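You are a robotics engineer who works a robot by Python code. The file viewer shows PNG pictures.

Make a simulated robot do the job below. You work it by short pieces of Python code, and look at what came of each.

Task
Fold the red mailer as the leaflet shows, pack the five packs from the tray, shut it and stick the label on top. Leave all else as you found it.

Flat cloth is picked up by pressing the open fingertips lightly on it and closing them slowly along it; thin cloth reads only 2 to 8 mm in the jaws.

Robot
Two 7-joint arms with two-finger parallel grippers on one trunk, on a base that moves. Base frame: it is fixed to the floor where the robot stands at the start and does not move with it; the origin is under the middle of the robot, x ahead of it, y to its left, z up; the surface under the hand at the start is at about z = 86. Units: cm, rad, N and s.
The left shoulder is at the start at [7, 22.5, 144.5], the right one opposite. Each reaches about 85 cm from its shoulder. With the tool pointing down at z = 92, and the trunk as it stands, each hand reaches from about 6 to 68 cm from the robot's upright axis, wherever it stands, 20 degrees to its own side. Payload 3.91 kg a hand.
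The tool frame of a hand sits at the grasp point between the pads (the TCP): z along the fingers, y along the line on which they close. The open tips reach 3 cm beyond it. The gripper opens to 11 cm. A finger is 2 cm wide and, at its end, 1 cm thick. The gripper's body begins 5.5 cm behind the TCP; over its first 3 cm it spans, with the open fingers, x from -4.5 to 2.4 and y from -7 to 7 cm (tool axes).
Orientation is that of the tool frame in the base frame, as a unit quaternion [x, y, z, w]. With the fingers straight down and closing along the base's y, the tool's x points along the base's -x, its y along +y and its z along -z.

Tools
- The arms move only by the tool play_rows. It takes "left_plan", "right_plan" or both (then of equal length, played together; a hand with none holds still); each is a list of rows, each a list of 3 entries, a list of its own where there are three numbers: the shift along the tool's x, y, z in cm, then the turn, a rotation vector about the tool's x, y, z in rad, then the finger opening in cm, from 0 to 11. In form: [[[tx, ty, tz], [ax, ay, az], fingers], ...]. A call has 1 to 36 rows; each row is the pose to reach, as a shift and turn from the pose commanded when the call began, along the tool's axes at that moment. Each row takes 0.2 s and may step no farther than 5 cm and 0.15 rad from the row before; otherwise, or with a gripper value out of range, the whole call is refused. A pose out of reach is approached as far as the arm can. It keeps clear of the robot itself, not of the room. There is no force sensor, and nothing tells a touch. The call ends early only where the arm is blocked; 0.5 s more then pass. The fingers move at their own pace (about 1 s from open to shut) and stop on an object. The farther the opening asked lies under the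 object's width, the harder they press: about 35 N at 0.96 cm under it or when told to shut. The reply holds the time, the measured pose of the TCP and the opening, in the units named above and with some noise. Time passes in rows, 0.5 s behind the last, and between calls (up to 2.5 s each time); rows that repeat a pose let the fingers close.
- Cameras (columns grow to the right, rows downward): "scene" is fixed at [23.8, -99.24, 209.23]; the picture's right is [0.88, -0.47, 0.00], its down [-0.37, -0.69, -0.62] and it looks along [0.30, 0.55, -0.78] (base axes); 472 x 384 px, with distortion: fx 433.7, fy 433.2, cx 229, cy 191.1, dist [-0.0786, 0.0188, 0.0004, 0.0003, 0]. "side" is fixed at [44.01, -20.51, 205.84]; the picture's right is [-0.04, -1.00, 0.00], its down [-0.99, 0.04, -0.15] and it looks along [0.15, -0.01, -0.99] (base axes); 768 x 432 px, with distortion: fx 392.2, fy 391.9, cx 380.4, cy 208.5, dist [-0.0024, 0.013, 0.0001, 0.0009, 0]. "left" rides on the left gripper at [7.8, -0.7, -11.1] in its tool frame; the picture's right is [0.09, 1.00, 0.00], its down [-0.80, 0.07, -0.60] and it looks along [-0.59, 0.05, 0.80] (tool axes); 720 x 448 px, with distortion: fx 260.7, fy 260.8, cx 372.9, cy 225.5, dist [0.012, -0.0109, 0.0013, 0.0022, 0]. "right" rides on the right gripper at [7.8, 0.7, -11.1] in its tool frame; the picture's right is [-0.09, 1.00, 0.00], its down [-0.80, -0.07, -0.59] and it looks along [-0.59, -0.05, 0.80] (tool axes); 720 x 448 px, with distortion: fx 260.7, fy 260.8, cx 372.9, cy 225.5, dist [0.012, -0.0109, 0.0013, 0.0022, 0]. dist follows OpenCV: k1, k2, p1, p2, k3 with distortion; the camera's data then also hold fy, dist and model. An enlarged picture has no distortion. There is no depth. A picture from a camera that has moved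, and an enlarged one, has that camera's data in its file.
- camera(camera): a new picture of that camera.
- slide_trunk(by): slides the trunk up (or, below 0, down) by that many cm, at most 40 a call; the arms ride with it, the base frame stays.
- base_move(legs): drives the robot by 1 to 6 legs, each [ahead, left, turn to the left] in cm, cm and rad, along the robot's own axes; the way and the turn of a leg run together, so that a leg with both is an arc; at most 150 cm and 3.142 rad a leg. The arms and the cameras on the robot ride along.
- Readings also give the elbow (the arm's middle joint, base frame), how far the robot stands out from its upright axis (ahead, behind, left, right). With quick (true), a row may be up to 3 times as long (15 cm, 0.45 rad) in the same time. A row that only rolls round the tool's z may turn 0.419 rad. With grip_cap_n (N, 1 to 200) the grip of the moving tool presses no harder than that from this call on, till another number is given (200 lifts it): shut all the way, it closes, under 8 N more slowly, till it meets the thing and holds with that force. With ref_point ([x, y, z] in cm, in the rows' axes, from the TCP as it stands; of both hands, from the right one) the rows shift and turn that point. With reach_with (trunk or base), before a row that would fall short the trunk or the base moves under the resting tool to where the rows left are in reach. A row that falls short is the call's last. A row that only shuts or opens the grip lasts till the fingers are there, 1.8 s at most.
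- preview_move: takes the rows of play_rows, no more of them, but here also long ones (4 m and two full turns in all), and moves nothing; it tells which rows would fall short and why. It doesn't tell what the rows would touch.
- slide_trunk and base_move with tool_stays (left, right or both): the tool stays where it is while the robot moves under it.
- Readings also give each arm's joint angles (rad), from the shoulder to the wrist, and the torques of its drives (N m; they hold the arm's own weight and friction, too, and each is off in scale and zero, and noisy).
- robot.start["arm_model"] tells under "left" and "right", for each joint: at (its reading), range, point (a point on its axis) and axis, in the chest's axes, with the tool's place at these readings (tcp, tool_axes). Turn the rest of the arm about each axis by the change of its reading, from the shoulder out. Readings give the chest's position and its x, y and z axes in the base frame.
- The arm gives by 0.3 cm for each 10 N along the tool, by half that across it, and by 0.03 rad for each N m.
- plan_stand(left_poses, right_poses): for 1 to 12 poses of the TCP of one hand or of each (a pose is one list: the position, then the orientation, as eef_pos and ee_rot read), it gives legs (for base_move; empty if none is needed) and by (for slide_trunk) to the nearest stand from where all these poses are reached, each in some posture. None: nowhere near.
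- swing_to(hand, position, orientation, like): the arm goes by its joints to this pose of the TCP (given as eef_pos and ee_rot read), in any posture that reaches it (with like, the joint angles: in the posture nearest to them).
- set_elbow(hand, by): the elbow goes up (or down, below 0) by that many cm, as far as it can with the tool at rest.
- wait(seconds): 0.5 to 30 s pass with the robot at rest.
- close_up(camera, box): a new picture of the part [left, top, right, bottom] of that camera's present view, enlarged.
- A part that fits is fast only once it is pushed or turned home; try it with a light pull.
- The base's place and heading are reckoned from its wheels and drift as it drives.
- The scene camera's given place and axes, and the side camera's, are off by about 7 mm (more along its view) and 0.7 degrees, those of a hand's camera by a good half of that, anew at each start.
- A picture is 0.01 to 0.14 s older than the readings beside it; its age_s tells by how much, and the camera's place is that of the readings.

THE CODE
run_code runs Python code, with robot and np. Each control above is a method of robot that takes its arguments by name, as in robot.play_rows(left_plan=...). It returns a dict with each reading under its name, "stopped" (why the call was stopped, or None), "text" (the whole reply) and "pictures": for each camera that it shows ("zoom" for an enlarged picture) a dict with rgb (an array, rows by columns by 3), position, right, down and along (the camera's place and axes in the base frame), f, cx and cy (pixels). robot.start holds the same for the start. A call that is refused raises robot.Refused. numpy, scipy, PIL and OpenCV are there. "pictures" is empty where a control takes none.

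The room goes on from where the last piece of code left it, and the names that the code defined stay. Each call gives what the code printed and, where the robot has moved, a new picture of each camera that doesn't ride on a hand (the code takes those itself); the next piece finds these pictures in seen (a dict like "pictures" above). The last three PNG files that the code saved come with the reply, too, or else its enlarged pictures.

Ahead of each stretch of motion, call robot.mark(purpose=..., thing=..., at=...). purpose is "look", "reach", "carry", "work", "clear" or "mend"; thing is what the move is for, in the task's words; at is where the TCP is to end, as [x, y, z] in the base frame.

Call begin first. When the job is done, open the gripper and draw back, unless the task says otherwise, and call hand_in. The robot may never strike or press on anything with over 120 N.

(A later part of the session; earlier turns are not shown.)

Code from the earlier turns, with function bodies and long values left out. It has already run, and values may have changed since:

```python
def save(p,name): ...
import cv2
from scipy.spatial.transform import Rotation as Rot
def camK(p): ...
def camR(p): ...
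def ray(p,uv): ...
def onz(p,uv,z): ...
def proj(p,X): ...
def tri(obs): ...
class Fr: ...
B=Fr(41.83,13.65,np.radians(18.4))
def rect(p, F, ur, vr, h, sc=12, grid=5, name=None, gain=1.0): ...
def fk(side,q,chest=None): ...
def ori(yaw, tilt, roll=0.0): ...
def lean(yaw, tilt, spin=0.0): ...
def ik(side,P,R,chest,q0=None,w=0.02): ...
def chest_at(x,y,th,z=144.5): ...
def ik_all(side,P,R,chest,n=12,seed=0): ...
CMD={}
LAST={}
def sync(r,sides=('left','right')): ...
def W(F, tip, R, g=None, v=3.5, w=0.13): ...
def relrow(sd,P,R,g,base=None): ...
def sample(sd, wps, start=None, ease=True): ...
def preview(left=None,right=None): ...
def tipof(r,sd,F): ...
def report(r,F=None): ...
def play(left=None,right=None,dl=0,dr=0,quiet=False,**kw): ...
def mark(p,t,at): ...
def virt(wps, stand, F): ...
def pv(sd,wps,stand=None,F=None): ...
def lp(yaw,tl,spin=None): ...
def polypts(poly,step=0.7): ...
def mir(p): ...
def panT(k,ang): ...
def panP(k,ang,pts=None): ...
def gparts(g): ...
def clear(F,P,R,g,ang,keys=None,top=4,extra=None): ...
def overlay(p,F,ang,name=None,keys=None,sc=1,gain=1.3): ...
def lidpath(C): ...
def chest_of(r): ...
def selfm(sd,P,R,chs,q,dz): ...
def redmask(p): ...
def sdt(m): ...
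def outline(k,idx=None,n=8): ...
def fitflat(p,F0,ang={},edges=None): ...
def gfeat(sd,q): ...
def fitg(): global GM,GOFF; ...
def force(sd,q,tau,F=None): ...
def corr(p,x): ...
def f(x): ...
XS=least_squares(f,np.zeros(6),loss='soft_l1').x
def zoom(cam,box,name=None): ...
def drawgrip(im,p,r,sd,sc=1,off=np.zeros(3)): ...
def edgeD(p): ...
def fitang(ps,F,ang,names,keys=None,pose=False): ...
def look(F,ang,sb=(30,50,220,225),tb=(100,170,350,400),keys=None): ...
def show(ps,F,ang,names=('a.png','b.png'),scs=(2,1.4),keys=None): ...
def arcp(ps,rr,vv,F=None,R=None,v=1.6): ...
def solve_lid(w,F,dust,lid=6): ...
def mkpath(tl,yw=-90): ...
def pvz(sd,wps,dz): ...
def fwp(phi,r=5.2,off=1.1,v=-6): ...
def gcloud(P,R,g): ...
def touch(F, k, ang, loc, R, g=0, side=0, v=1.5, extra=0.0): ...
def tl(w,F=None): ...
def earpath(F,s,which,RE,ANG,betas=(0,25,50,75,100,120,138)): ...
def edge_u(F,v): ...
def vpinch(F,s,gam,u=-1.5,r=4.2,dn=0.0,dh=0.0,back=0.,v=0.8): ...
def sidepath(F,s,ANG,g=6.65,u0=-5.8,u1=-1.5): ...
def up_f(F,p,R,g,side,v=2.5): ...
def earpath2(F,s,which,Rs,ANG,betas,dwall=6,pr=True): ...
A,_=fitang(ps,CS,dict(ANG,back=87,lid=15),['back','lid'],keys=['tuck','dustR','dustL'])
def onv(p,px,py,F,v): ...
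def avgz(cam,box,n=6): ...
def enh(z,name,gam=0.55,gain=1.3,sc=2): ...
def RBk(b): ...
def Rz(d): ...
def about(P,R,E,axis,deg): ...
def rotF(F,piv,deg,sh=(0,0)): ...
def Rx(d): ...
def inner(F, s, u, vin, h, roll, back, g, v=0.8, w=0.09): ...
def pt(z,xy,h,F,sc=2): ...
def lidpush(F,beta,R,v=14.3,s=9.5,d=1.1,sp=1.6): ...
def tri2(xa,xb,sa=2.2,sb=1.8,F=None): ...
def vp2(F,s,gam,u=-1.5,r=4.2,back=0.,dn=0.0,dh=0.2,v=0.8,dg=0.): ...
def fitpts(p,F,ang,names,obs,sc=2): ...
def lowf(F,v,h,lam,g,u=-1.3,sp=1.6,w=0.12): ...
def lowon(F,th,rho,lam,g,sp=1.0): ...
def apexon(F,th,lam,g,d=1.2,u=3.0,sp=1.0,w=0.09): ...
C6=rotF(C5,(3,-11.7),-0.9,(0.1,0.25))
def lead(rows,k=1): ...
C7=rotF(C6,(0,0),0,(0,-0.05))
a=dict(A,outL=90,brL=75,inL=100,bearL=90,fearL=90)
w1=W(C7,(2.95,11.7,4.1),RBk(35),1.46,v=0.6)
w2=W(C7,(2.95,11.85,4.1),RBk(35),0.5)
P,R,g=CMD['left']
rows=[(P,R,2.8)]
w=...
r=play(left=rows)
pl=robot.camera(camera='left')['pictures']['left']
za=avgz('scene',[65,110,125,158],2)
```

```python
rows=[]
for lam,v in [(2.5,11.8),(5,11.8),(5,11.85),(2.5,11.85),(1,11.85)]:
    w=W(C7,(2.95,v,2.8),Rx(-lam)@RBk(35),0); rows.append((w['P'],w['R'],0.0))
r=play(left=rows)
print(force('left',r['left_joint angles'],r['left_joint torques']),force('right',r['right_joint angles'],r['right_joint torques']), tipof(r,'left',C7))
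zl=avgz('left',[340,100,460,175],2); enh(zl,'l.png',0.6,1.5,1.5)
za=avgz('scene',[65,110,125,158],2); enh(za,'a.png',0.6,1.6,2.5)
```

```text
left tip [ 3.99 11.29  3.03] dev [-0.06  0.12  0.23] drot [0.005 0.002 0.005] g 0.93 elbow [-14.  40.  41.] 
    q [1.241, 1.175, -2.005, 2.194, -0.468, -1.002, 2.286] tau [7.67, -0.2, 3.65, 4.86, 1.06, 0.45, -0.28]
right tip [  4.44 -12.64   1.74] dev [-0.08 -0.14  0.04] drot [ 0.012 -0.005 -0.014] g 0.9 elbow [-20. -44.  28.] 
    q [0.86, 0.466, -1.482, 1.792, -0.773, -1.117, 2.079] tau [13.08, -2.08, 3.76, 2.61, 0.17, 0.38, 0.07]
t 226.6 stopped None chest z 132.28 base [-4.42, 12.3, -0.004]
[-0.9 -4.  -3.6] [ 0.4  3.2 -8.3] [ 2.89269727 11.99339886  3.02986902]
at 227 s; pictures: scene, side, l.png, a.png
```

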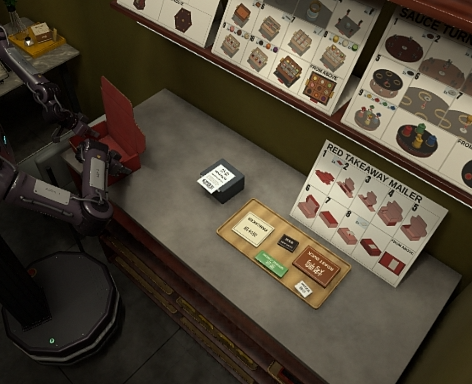

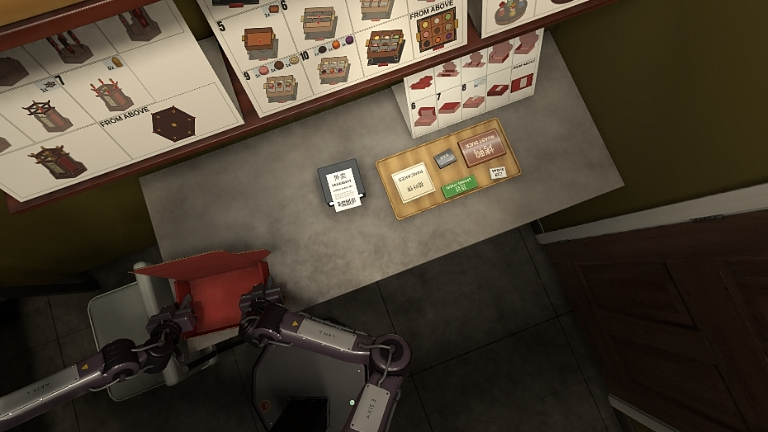

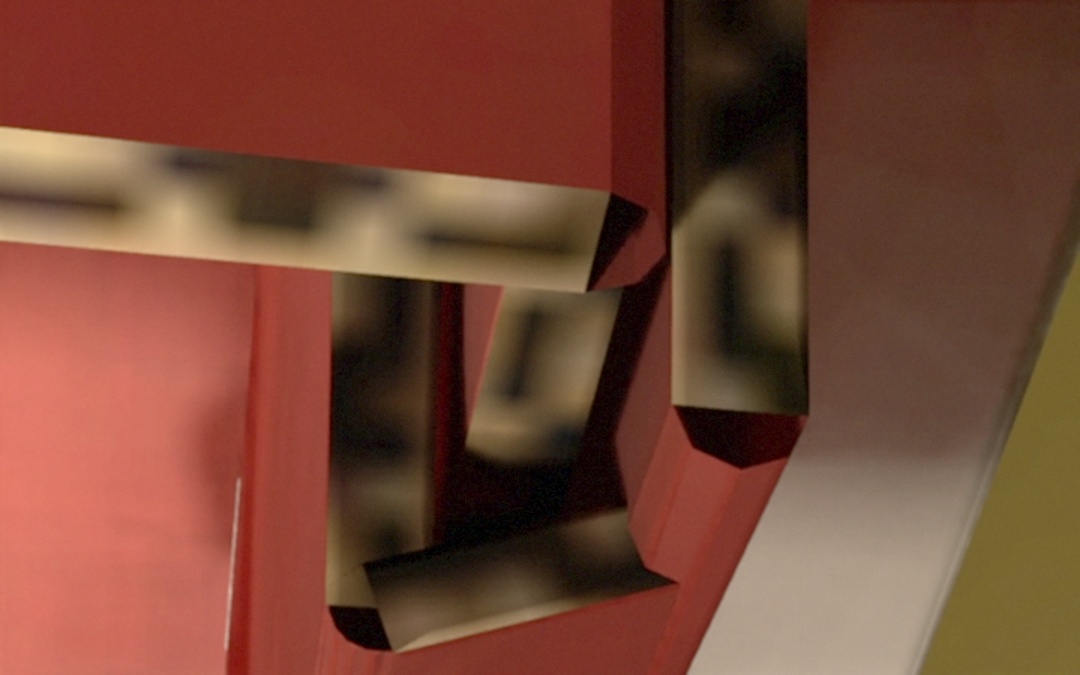

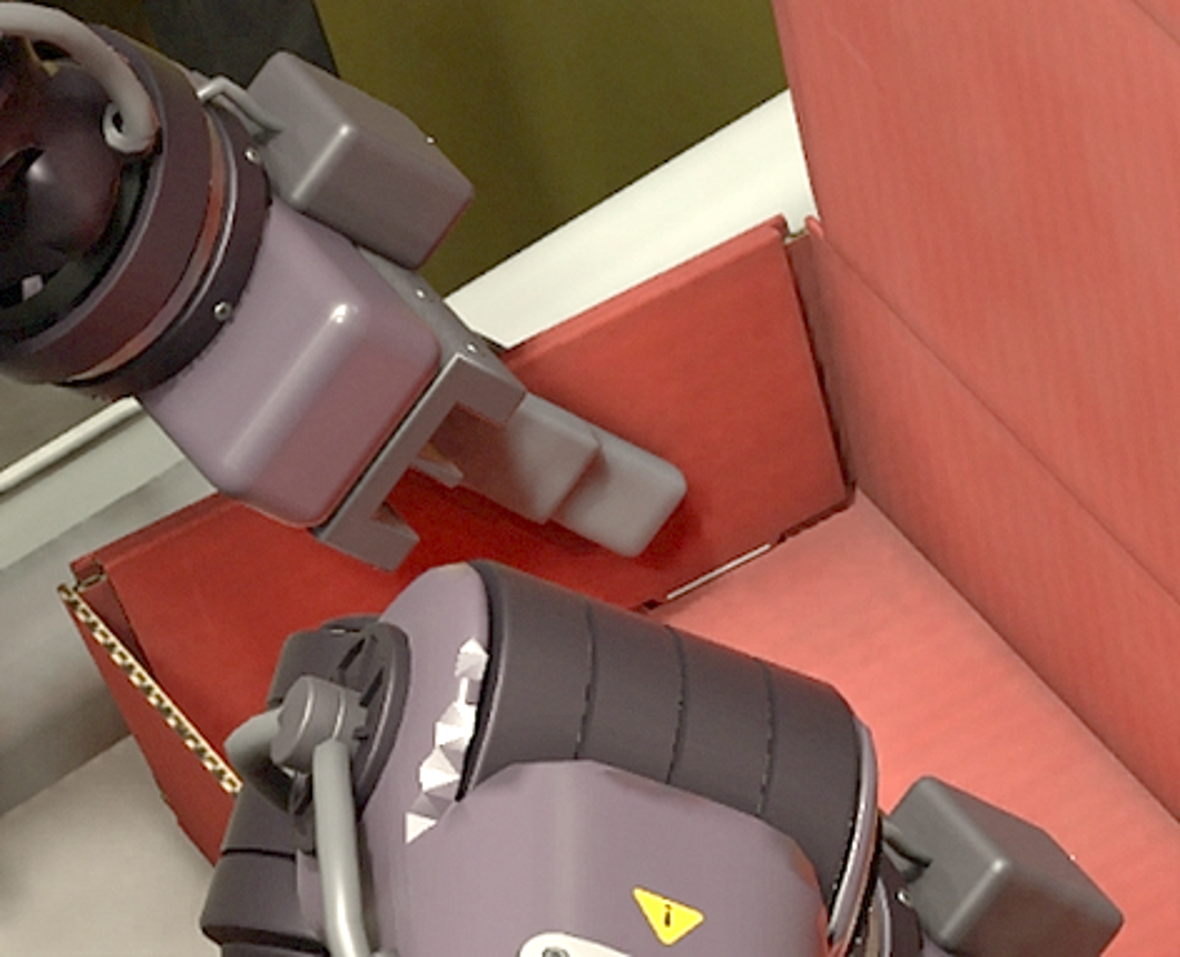

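```python
P,R,g=CMD['left']
w1=W(C7,(2.95,11.97,0.7),Rx(-0.5)@RBk(36),0.68,v=0.5); w2=W(C7,(2.95,11.97,-0.3),Rx(-0.5)@RBk(37),0.68,v=0.28)
rows=[(P,R,0.68)]*2+[(p,q,0.68) for p,q,g in sample('left',[w1,w2])]
mark('work','left inner wall of the mailer',w2)
r=play(left=rows)
print(force('left',r['left_joint angles'],r['left_joint torques']),force('right',r['right_joint angles'],r['right_joint torques']), tipof(r,'left',C7))
zl=avgz('left',[340,170,480,257],2); enh(zl,'l.png',0.6,1.5,1.5)
za=avgz('scene',[65,110,125,158],2); enh(za,'a.png',0.6,1.6,2.5)
```

```text
left tip [ 4.03 11.09  1.53] dev [ 0.04 -0.12  1.86] drot [-0.047  0.02   0.033] g 1.13 elbow [-14.  40.  41.] 
    q [1.194, 1.162, -2.028, 2.15, -0.302, -0.993, 2.208] tau [3.84, -3.05, 1.59, -0.44, 1.39, 3.41, 0.71]
right tip [  4.42 -12.67   1.74] dev [-0.1  -0.17  0.04] drot [ 0.01  -0.008 -0.015] g 0.89 elbow [-20. -44.  28.] 
    q [0.864, 0.463, -1.484, 1.778, -0.77, -1.11, 2.073] tau [11.54, -2.93, 3.17, 4.31, 0.02, 0.65, 0.04]
t 229.2 stopped None chest z 132.31 base [-4.44, 12.32, -0.004]
[ 16.5 -15.6 -37.5] [-3.9  3.7 -5.9] [ 2.93565863 11.7979396   1.52980105]
at 229 s; pictures: scene, side, l.png, a.png
```

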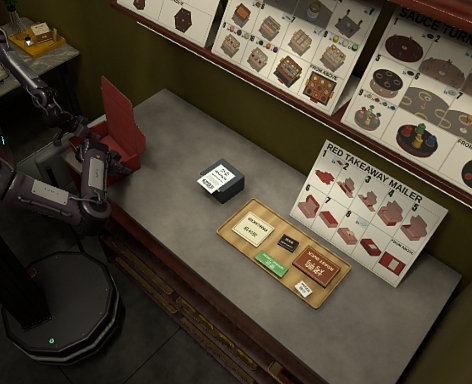

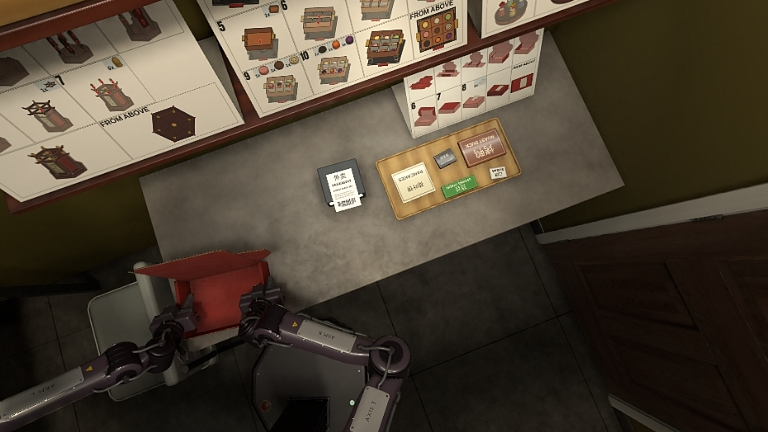

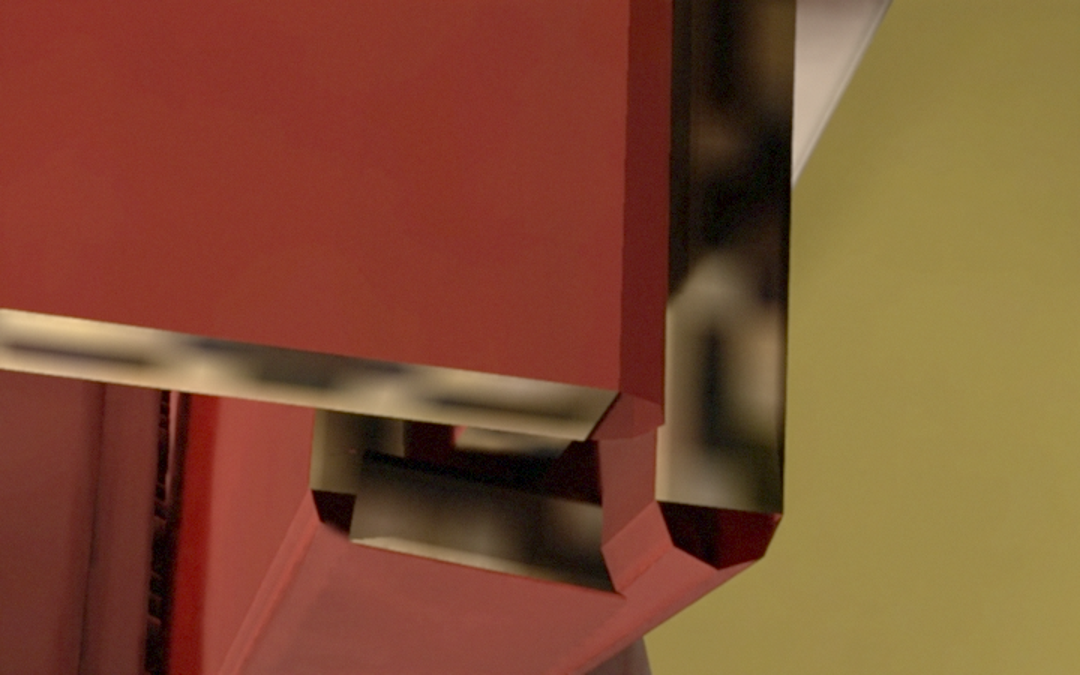

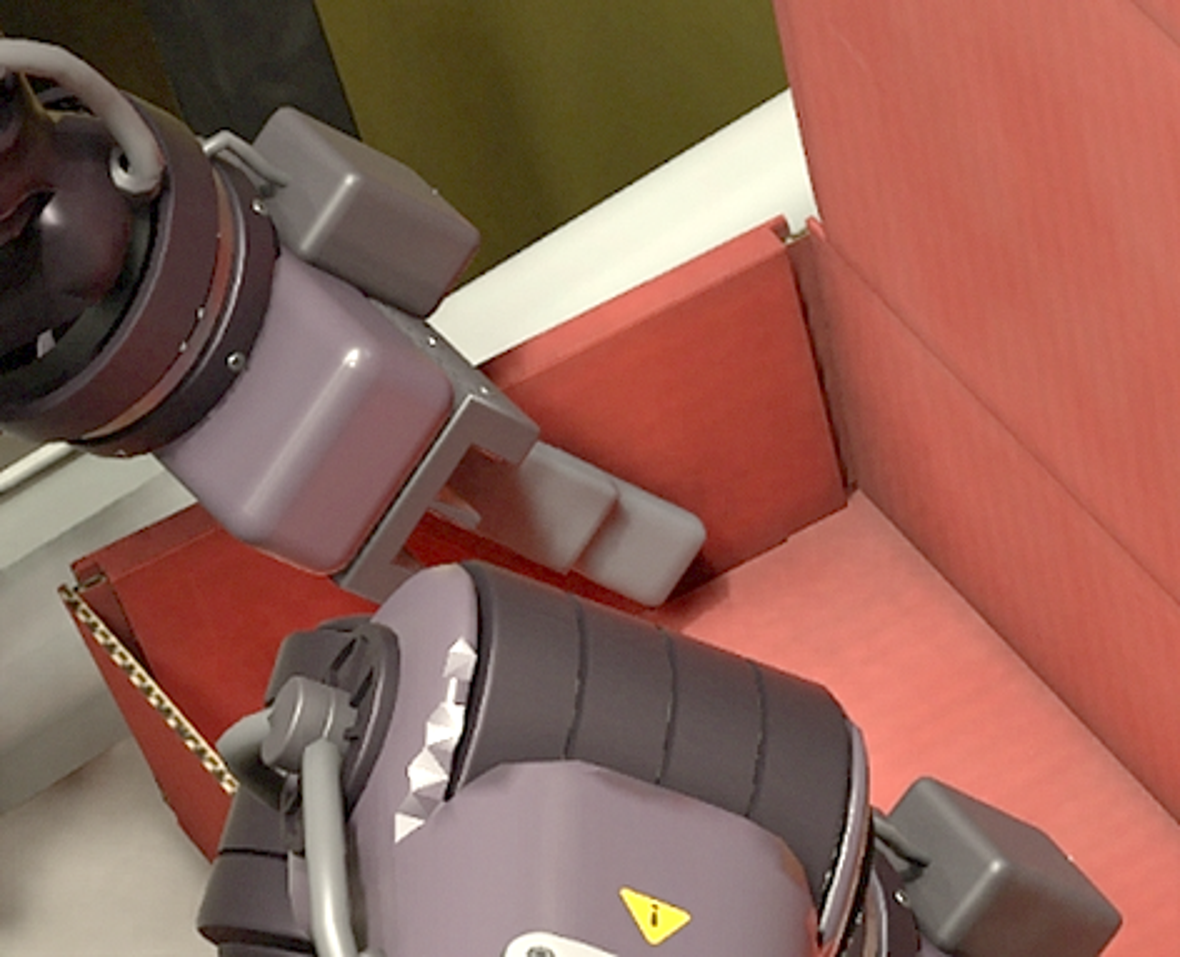

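```python
zP=avgz('scene',[212,190,356,315],3); zP=corr(zP,XS); enh(zP,'a.png',0.9,1.1,3)
zQ=avgz('side',[365,105,535,230],3); enh(zQ,'b.png',0.9,1.1,2.2)
zL=avgz('scene',[290,165,440,290],3); enh(zL,'c.png',0.9,1.1,3)
```

```text
at 229 s; pictures: a.png, b.png, c.png
```

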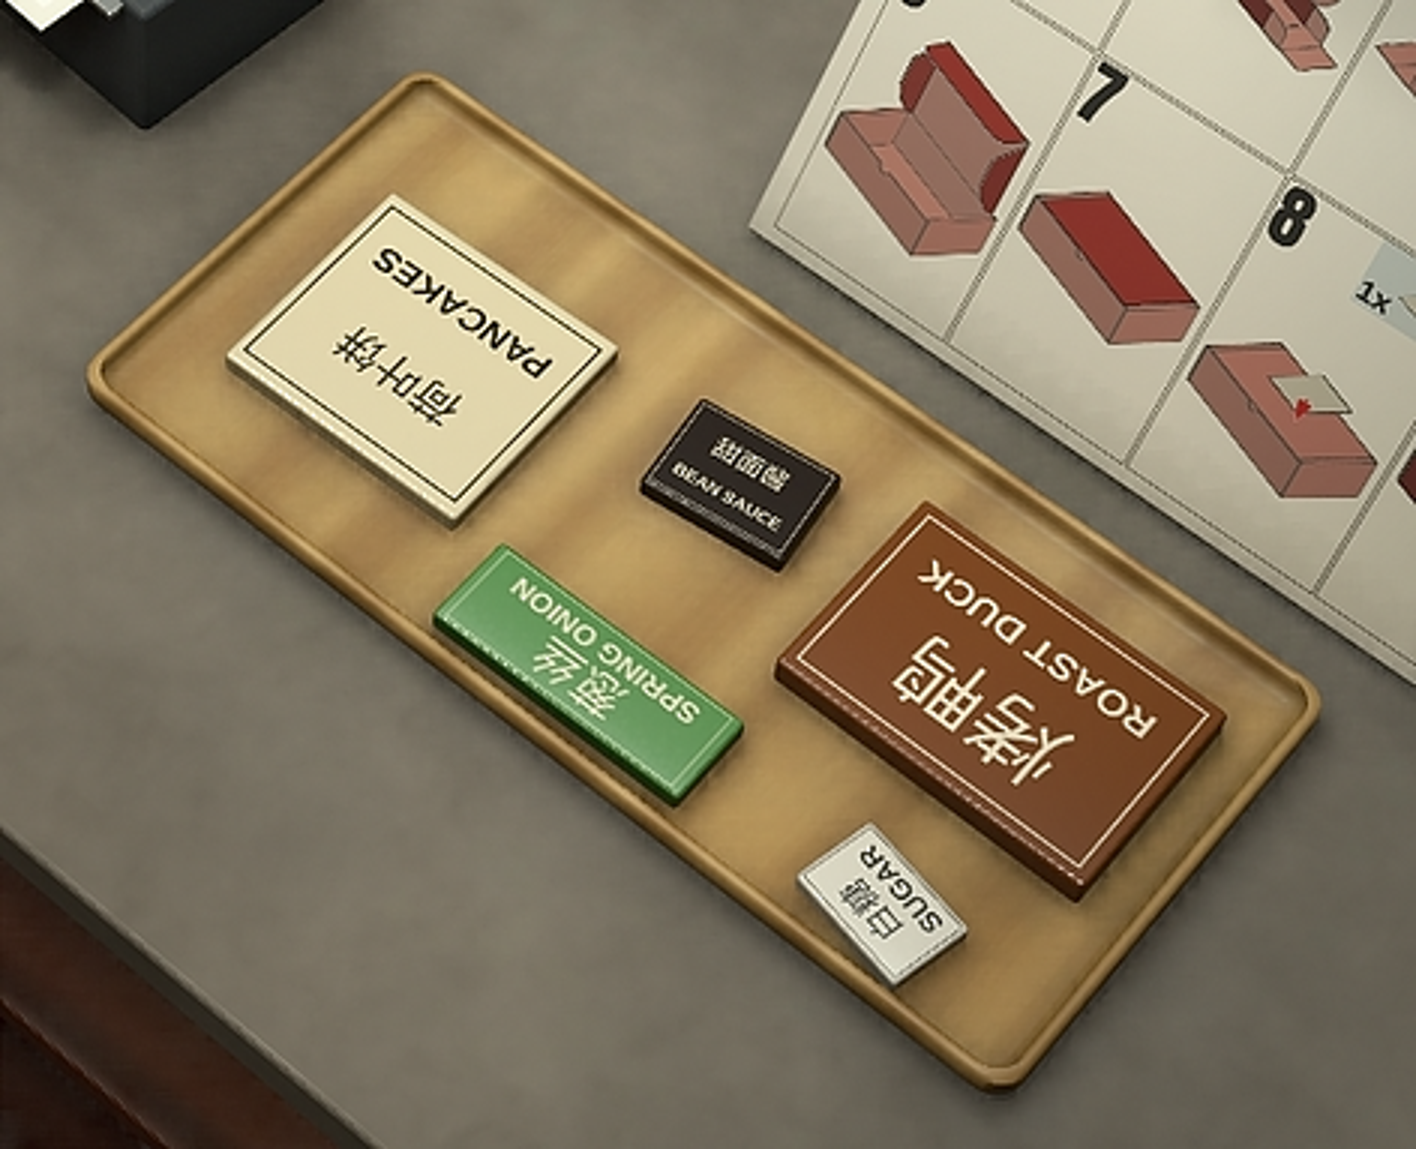

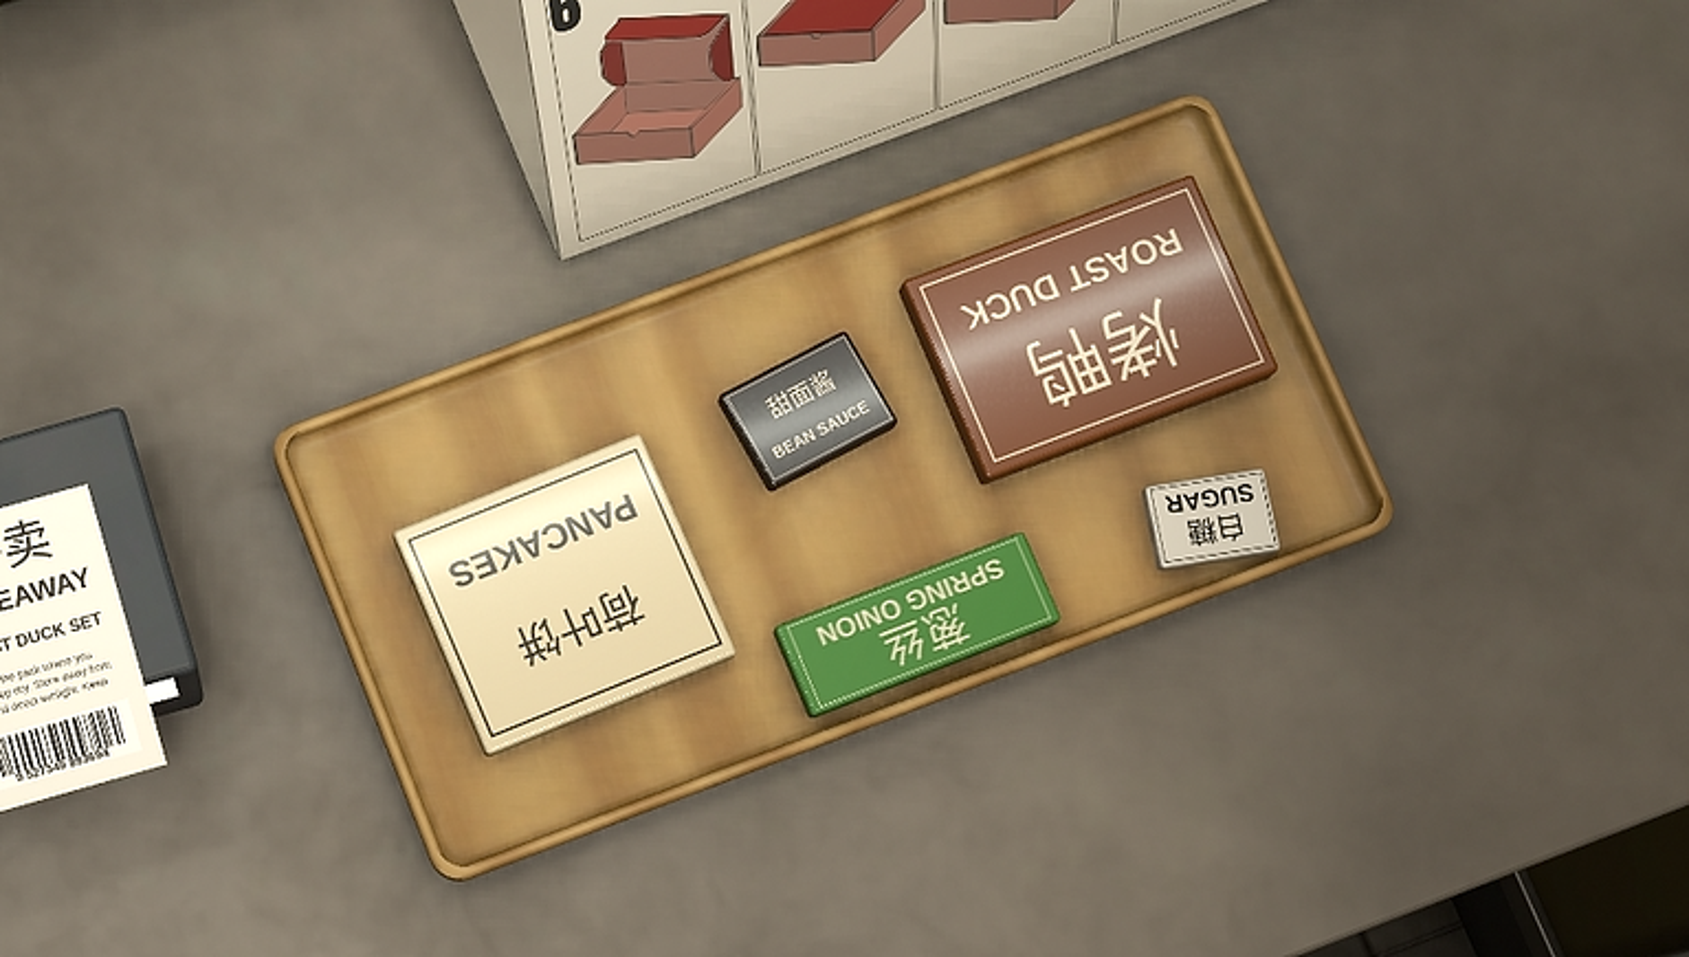

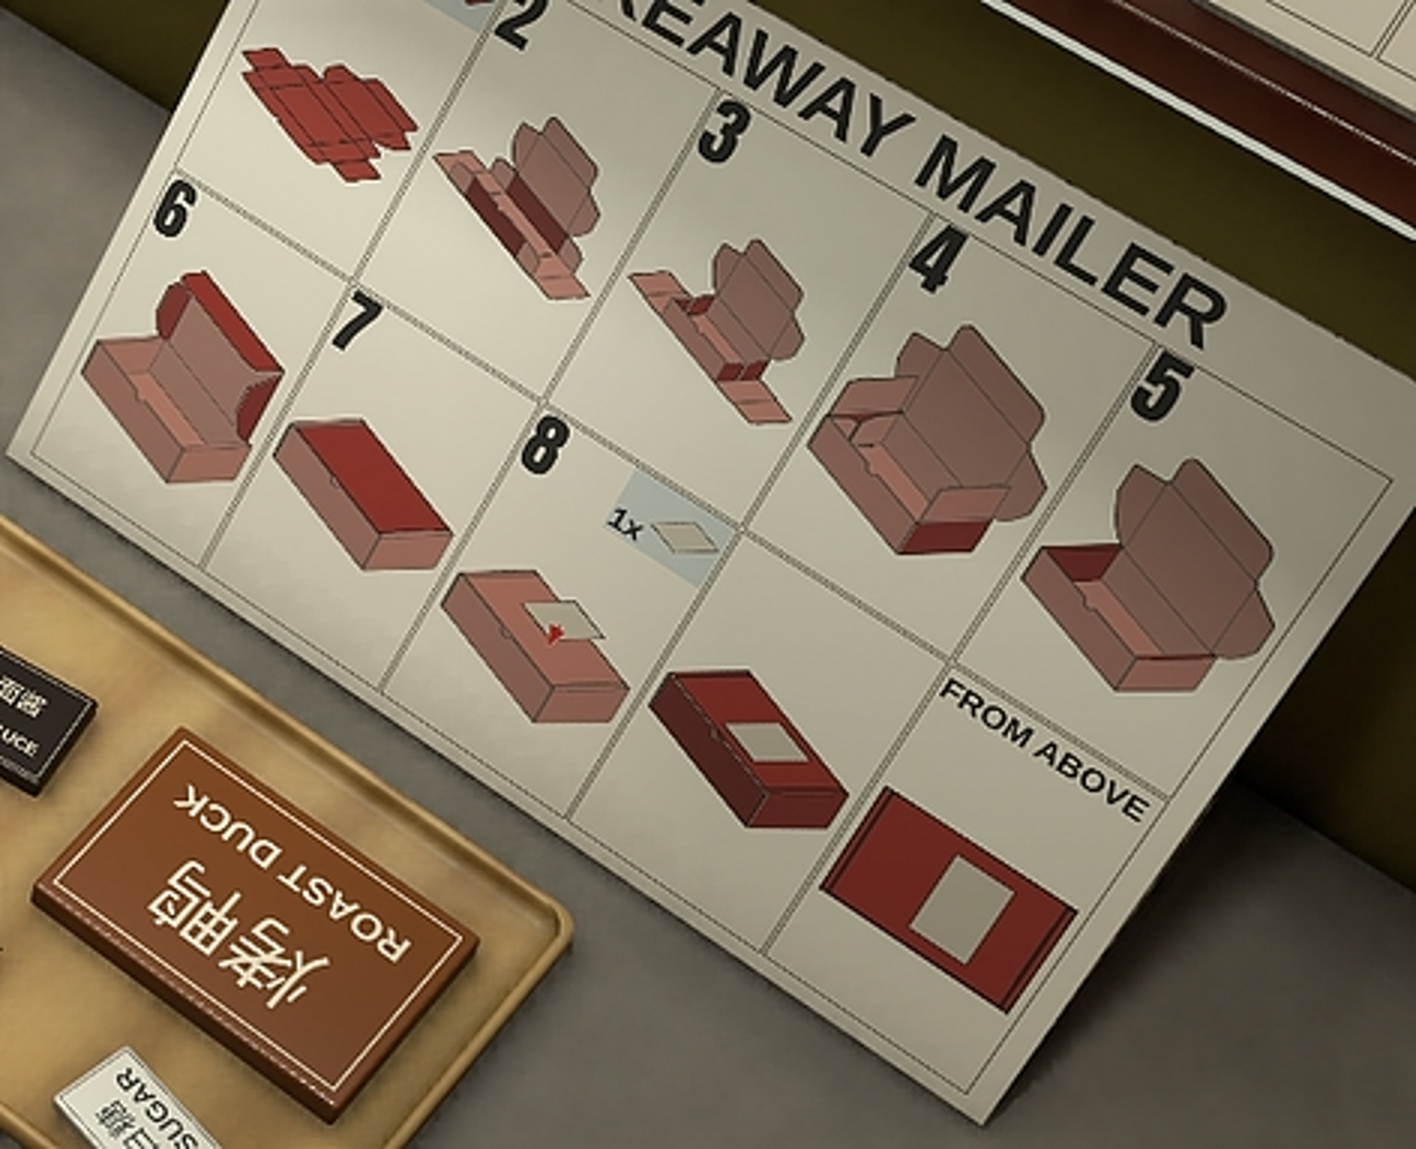

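```python
def t2(xa,xb,pa,pb,sa,sb):
    X,e=tri([(pa,(np.array(xa)+0.5)/sa-0.5),(pb,(np.array(xb)+0.5)/sb-0.5)]); return X,max(e)
obs={'pancakes':([(391,195),(617,347),(452,520),(227,357)],[(396,531),(641,436),(734,652),(489,750)]),
'sauce':([(703,399),(839,474),(779,560),(641,483)],[(721,395),(846,332),(897,421),(772,486)]),
'onion':([(502,543),(744,720),(676,795),(433,613)],[(777,624),(1023,533),(1060,620),(813,713)]),
'duck':([(926,501),(1226,714),(1078,885),(777,661)],[(905,280),(1191,177),(1278,368),(991,475)]),
'sugar':([(868,823),(968,924),(896,978),(799,873)],[(1146,485),(1264,470),(1279,550),(1162,566)]),
'tray':([(418,76),(1314,700),(1000,1080),(93,378)],[(284,440),(1200,103),(1385,520),(452,872)]),
'leaf':([(750,228)],[(563,260)])}
PK={}
for k,(a,b) in obs.items():
    Q=[t2(x,y,zP,zQ,3,2.2) for x,y in zip(a,b)]; X=B.l(np.array([q[0] for q in Q])); print(k,X.round(2).tolist(),np.round([q[1] for q in Q],2))
    if len(X)==4:
        lv=(X[0]-X[1]+X[3]-X[2])/2; lu=(X[0]-X[3]+X[1]-X[2])/2
        PK[k]=dict(c=X.mean(0),lv=np.linalg.norm(lv[:2]),lu=np.linalg.norm(lu[:2]),yaw=np.degrees(np.arctan2(-lv[0],lv[1]))); print('   ',{a:np.round(b,2) for a,b in PK[k].items()})
H=cv2.getPerspectiveTransform(np.float32([(886,788),(1076,912),(1008,1011),(821,888)]),np.float32([(8,12.35),(8,-12.35),(-8,-12.35),(-8,12.35)]))
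print(cv2.perspectiveTransform(np.float32([[(958,853),(1016,890),(968,964),(911,927)]]),H).round(1))
```

```text
pancakes [[17.25, -46.46, 1.49], [17.5, -57.24, 1.57], [7.85, -57.46, 1.25], [7.57, -46.75, 1.31]] [0.06 0.04 0.03 0.06]
    {'c': array([ 12.54, -51.98,   1.41]), 'lv': np.float64(10.74), 'lu': np.float64(9.67), 'yaw': np.float64(1.42)}
sauce [[17.98, -60.96, 1.37], [18.61, -66.68, 1.61], [14.4, -67.23, 1.42], [13.71, -61.49, 1.2]] [0.02 0.04 0.01 0.01]
    {'c': array([ 16.17, -64.09,   1.4 ]), 'lv': np.float64(5.76), 'lu': np.float64(4.27), 'yaw': np.float64(6.52)}
onion [[8.27, -59.47, 1.41], [8.32, -70.23, 1.52], [4.48, -70.25, 1.45], [4.4, -59.47, 1.36]] [0.05 0.07 0.06 0.02]
    {'c': array([  6.37, -64.85,   1.43]), 'lv': np.float64(10.77), 'lu': np.float64(3.85), 'yaw': np.float64(0.33)}
duck [[19.75, -69.73, 1.74], [19.74, -82.48, 1.68], [10.9, -82.46, 1.83], [10.87, -69.79, 1.85]] [0.02 0.09 0.01 0.03]
    {'c': array([ 15.31, -76.11,   1.77]), 'lv': np.float64(12.71), 'lu': np.float64(8.87), 'yaw': np.float64(0.04)}
sugar [[8.35, -75.74, 1.13], [7.31, -80.44, 1.44], [4.1, -79.76, 1.33], [5.12, -75.08, 1.18]] [0.05 0.09 0.15 0.07]
    {'c': array([  6.22, -77.75,   1.27]), 'lv': np.float64(4.81), 'lu': np.float64(3.29), 'yaw': np.float64(-12.34)}
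tray [[22.34, -43.53, 1.58], [22.7, -84.36, 1.02], [3.71, -84.39, 1.0], [3.54, -43.63, 1.17]] [0.11 0.07 0.09 0.02]
    {'c': array([ 13.07, -63.98,   1.19]), 'lv': np.float64(40.8), 'lu': np.float64(18.9), 'yaw': np.float64(0.37)}
leaf [[25.85, -57.2, 0.54]] [0.04]
[[[ 6.   1.9]
  [ 6.1 -5.6]
  [-5.7 -5.8]
  [-5.7  1.7]]]
at 229 s; pictures: none, as the robot has not moved
```

```python
def DN(spin,back=0): return Rot.from_euler('y',-back,degrees=True).as_matrix()@lean(0,0,spin)
tests={'duck':[W(B,(5,-45,14),DN(60),5),W(B,(15.3,-76.1,12),DN(90),5),W(B,(15.3,-76.1,0.6),DN(90),5)],
'box':[W(B,(-3,-30,14),DN(45),5),W(B,(0,-6.5,14),DN(90),5),W(B,(0,-6.5,0.6),DN(90),5)],
'sugar':[W(B,(0,-50,14),DN(0),5),W(B,(6.2,-77.7,0.6),DN(-12),5)]}
for stand in [(-44,-27,15,0),(-44,-30,12,0),(-44,-28,20,0)]:
    print(stand)
    for k,w in tests.items(): print('  ',k,pv('right',w,stand,B)[:230])
print(B.l([*r['robot x, y, heading'][:2],86]), B.l(C7.o), np.degrees(C7.th-B.th))
print(robot.start['arm_model']['right'])
```

```text
(-44, -27, 15, 0)
   duck every row is in reach
   box every row is in reach
   sugar every row is in reach
(-44, -30, 12, 0)
   duck every row is in reach
   box right: row 3 (row 3: the arm would meet the robot's body; short by 1.1 cm and 0.0 rad; the last pose is in reach with the trunk moved by -5.0 cm
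   sugar every row is in reach
(-44, -28, 20, 0)
   duck every row is in reach
   box every row is in reach
   sugar every row is in reach
[-44.32430628  13.34307584   0.        ] [-0.84187094 11.80319919  0.15      ] -7.223162776481504
{'at': [-0.03648, 0.02915, -0.60737, 1.72212, 0.02164, -1.67395, 0.58643], 'range': [[-1.15192, 2.96706], [-0.40143, 2.56563], [-2.56563, 2.56563], [0.03491, 2.51327], [-1.46608, 1.46608], [-2.00713, 2.00713], [-3.00197, 3.00197]], 'point': [[6.58, -15.68, 0.02], [6.58, -22.68, 0.01], [6.28, -22.93, -8.98], [7.21, -22.37, -30.05], [30.65, -6.06, -28.97], [36.86, -1.94, -28.16], [36.88, -1.93, -33.66]], 'axis': [[0.0, -1.0, -0.0012], [-0.9994, 0.0, 0.0337], [-0.0336, -0.0278, -0.999], [0.5712, -0.8208, 0.0036], [0.0904, 0.0585, -0.9942], [0.5534, -0.8329, 0.0013], [0.0047, 0.0016, -1.0]], 'slides': [False, False, False, False, False, False, False], 'tcp': [36.95, -1.91, -47.16], 'tool_axes': [[-1.0, 0.0, -0.0047], [0.0, 1.0, 0.0016], [0.0047, 0.0016, -1.0]]}
at 229 s; pictures: scene, side
```

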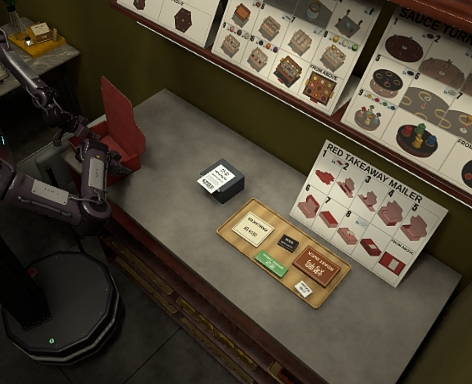

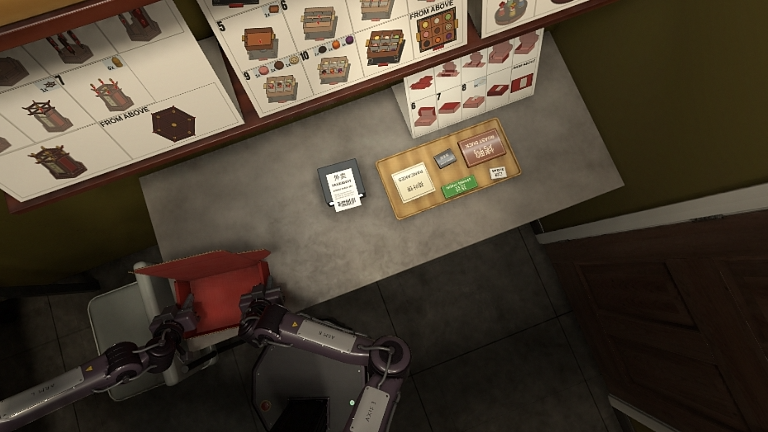

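```python
P,R,g=CMD['left']
Lw=[W(C7,(2.95,11.9,1.9),RBk(36),3.2,v=1.2),W(C7,(1.5,12.0,10.5),RBk(33),3.2,v=3),W(C7,(-2,19,17),lean(-50,40,-5),3.2,v=3.5),W(C7,(-4,30,22),lean(-75,50,-20),3.2,v=3.5)]
print(pv('left',Lw))
rows=[(P,R,3.2)]+[(p,q,3.2) for p,q,g in sample('left',Lw)]
mark('clear','left inner wall of the mailer',Lw[-1])
r=play(left=rows)
za=avgz('scene',[65,110,150,180],2); enh(za,'a.png',0.6,1.6,2.5)
zb=avgz('side',[150,260,290,345],2); enh(zb,'b.png',0.6,1.6,2)
pl=robot.camera(camera='left')['pictures']['left']; enh(pl,'l.png',0.7,1.3,1.5)
```

```text
every row is in reach
left tip [-3.42 29.18 22.13] dev [-0.13  0.04  0.13] drot [-0.     0.003 -0.004] g 3.23 elbow [-39.  44.  51.] 
    q [1.251, 2.094, -1.513, 1.967, -0.904, 0.862, 1.497] tau [1.66, 4.47, 5.14, -0.38, 0.6, 0.79, 0.05]
right tip [  4.5  -12.48   1.63] dev [-0.01 -0.   -0.07] drot [ 0.014 -0.005 -0.009] g 0.89 elbow [-20. -44.  28.] 
    q [0.867, 0.468, -1.496, 1.789, -0.752, -1.107, 2.07] tau [12.72, -0.45, 3.7, 1.95, -0.32, -0.11, 0.03]
t 233.1 stopped None chest z 132.6 base [-4.42, 12.3, -0.004]
at 233 s; pictures: scene, side, a.png, b.png, l.png
```

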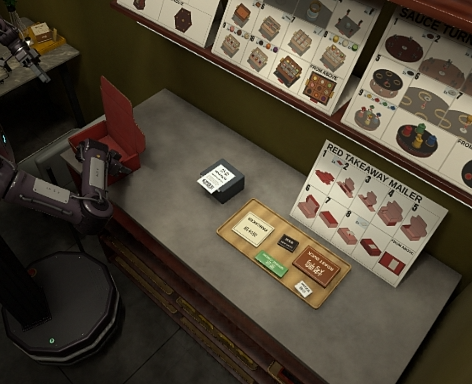

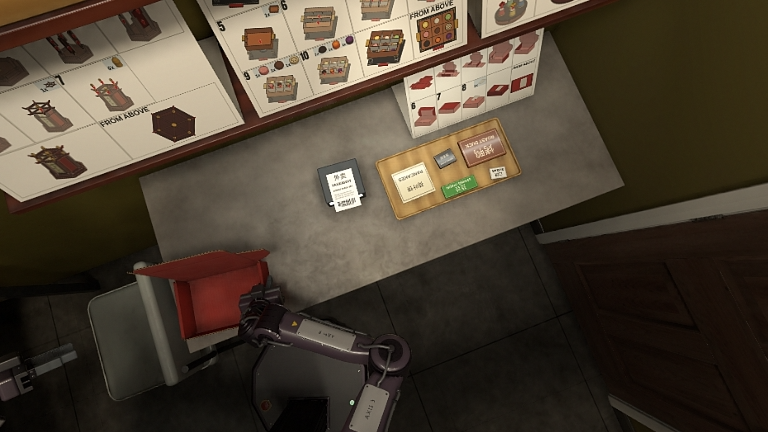

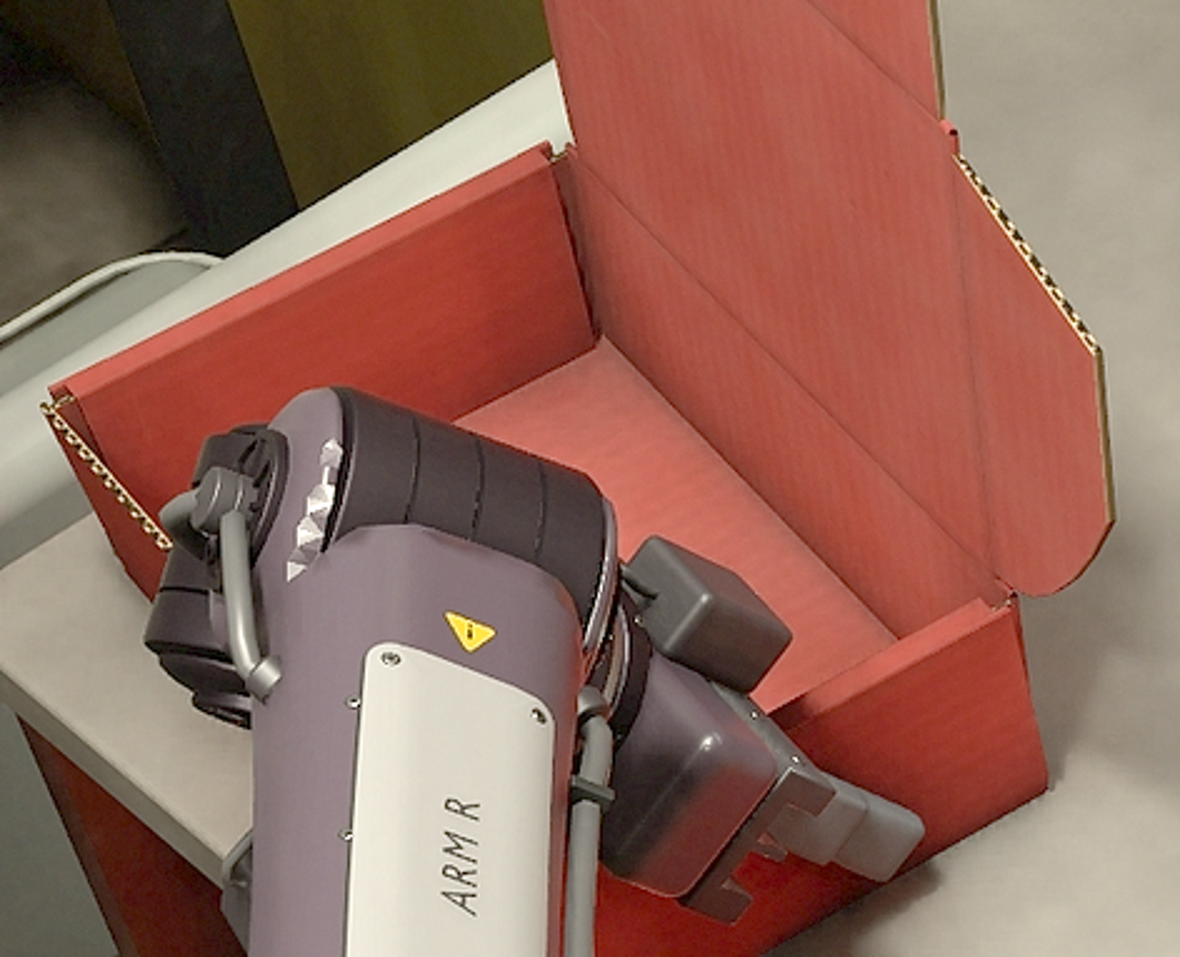

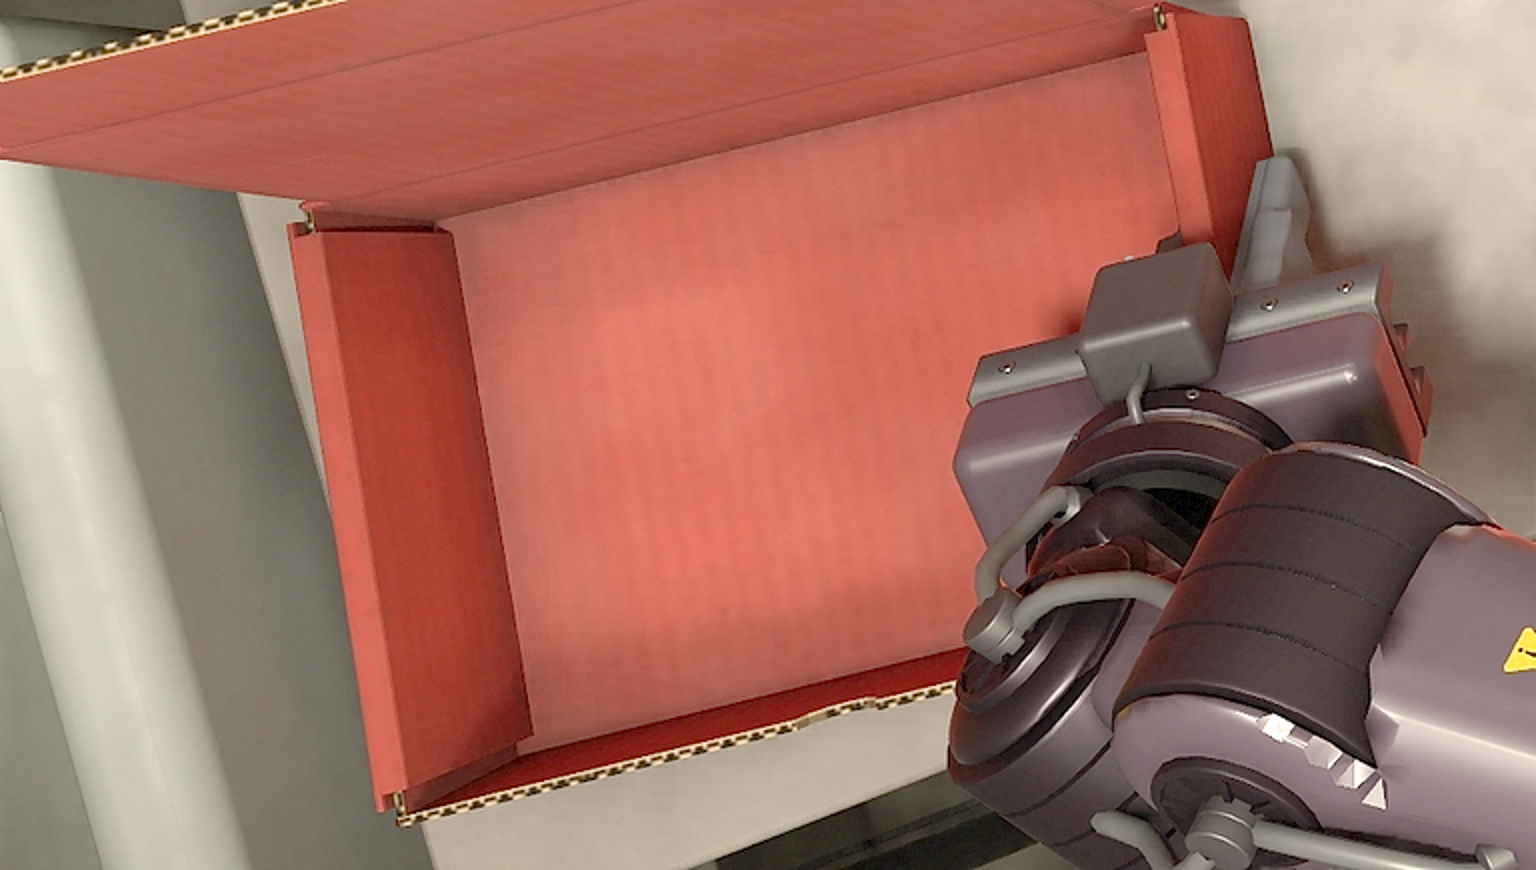

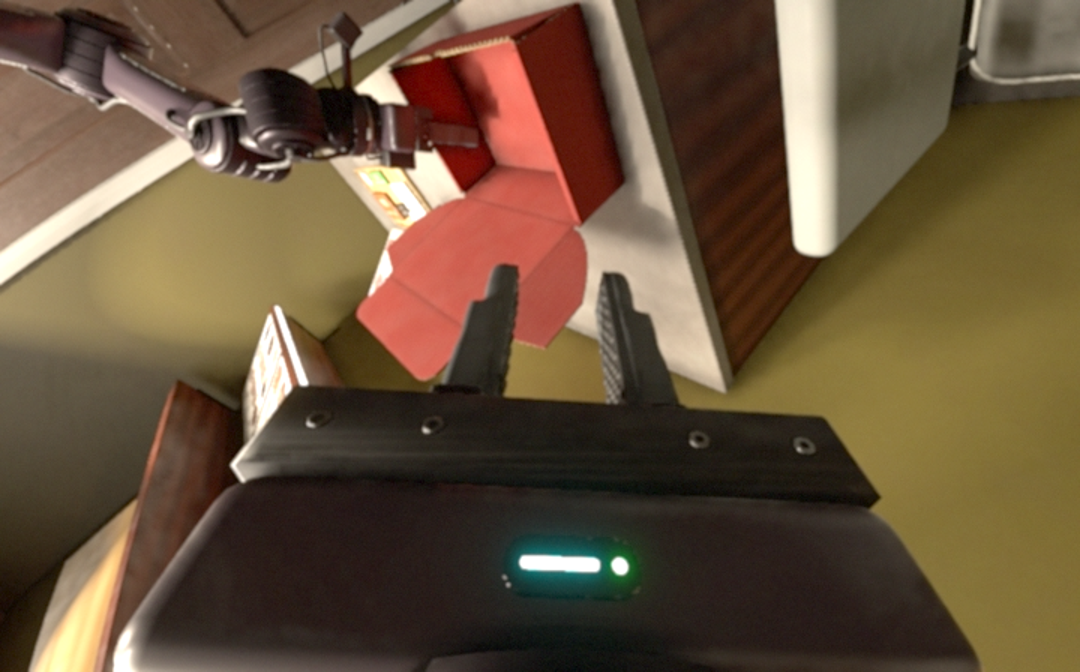

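```python
def leg_to(x,y,th):
    x0,y0,t0=LAST['r']['robot x, y, heading']; d=Rot.from_euler('z',-t0).as_matrix()[:2,:2]@np.array([x-x0,y-y0]); a=th-t0
    V=np.eye(2) if abs(a)<1e-4 else np.array([[np.sin(a),-(1-np.cos(a))],[1-np.cos(a),np.sin(a)]])/a
    s=np.linalg.solve(V,d); return [float(s[0]),float(s[1]),float(a)]
T=B.w([-44,-28,0]); lg=leg_to(T[0],T[1],B.th+np.radians(17)); print(T,lg)
# box pose in the right tool frame
P,R,g=CMD['right']; Pm=np.array(r['right_eef_pos']); Rm=Rot.from_quat(r['right_ee_rot']).as_matrix()
BOXT=(Rm.T@(C7.o-Pm),Rm.T@C7.R)
up=dict(P=P+np.array([0,0,2.2]),R=Rot.from_rotvec(C7.R[:,0]*np.radians(1.0)).as_matrix()@R,g=0.0,v=0.8,w=0.1)
mark('carry','red mailer',B.w([2.5,-21.8,4.2]))
r=play(right=[up],quiet=True)
r=robot.base_move(legs=[lg]); LAST['r']=r; sync(r); report(r,B)
print(B.l([*r['robot x, y, heading'][:2],86]),np.degrees(r['robot x, y, heading'][2]-B.th))
```

```text
[  8.91762852 -26.80708595  86.        ] [0.913668223761433, -41.9823454644429, 0.6218465552059926]
left tip [-24.57  20.55  22.27] dev [0. 0. 0.] drot [0. 0. 0.] g 3.23 elbow [-63.  18.  51.] 
    q [1.251, 2.093, -1.515, 1.965, -0.902, 0.86, 1.497] tau [1.07, 3.59, 5.27, -0.9, 0.51, 1.02, -0.05]
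right tip [  1.01 -13.32   3.7 ] dev [0. 0. 0.] drot [0. 0. 0.] g 0.89 elbow [ -7. -53.  29.] 
    q [0.85, 0.483, -1.435, 1.838, -0.812, -1.127, 2.089] tau [17.66, -1.75, 5.71, 3.98, 0.75, -0.41, 0.02]
t 237.5 stopped None chest z 132.6 base [9.42, -26.38, 0.609]
[-43.38850249 -27.75332146   0.        ] 16.493129723467135
at 237 s; pictures: scene, side
```

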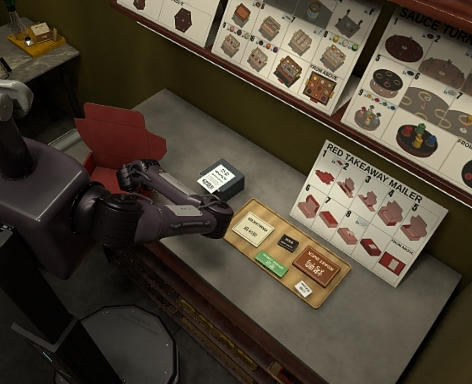

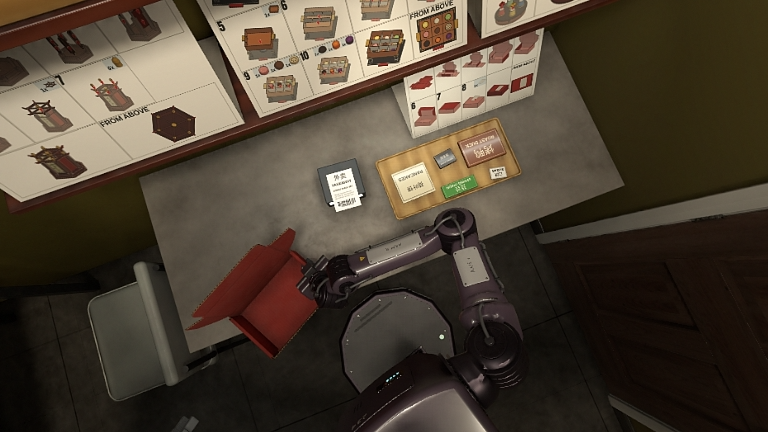

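```python
def boxpose(F,dz=0,g=0.0,v=2.5):
    Rt=F.R@BOXT[1].T; return dict(P=F.o+np.array([0,0,dz])-Rt@BOXT[0],R=Rt,g=g,v=v,w=0.1)
o=B.w([-0.5,-10,0]); D=Fr(o[0],o[1],B.th+np.radians(2),86.15)
ws=[boxpose(D,1.3),boxpose(D,0.0,v=0.6)]
print(pv('right',ws))
mark('carry','red mailer',ws[-1])
r=play(right=ws,quiet=True); report(r,D); print(force('right',r['right_joint angles'],r['right_joint torques'],D))
A.update(back=84,front=84,lid=-2,dustL=-25,dustR=0,tuck=0,outL=90,brL=90,inL=90,fearL=90,bearL=90)
ps=(zoom('scene',(95,100,235,215)),zoom('side',(185,195,375,330)))
show(ps,D,A,scs=(2.4,2),keys=['front','back','outL','outR','brL','brR','lid','tuck','dustL','dustR'])
```

```text
every row is in reach
left tip [-23.04  31.35  22.13] dev [-0.05 -0.02  0.01] drot [0. 0. 0.] g 3.23 elbow [-62.  30.  51.] 
    q [1.251, 2.094, -1.511, 1.967, -0.906, 0.862, 1.499] tau [1.48, 3.74, 5.19, -0.84, 0.61, 0.87, -0.02]
right tip [  2.98 -11.78   1.69] dev [ 0.06 -0.01  0.06] drot [ 0.002 -0.001  0.001] g 0.89 elbow [-13. -45.  24.] 
    q [0.565, 0.504, -1.136, 1.833, -1.004, -1.415, 2.374] tau [16.0, -0.54, 3.92, 4.78, 0.42, -0.45, -0.25]
t 239.4 stopped None chest z 132.42 base [9.42, -26.38, 0.609]
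[ 2.5  1.6 -1.6]
at 239 s; pictures: scene, side, a.png, b.png
```

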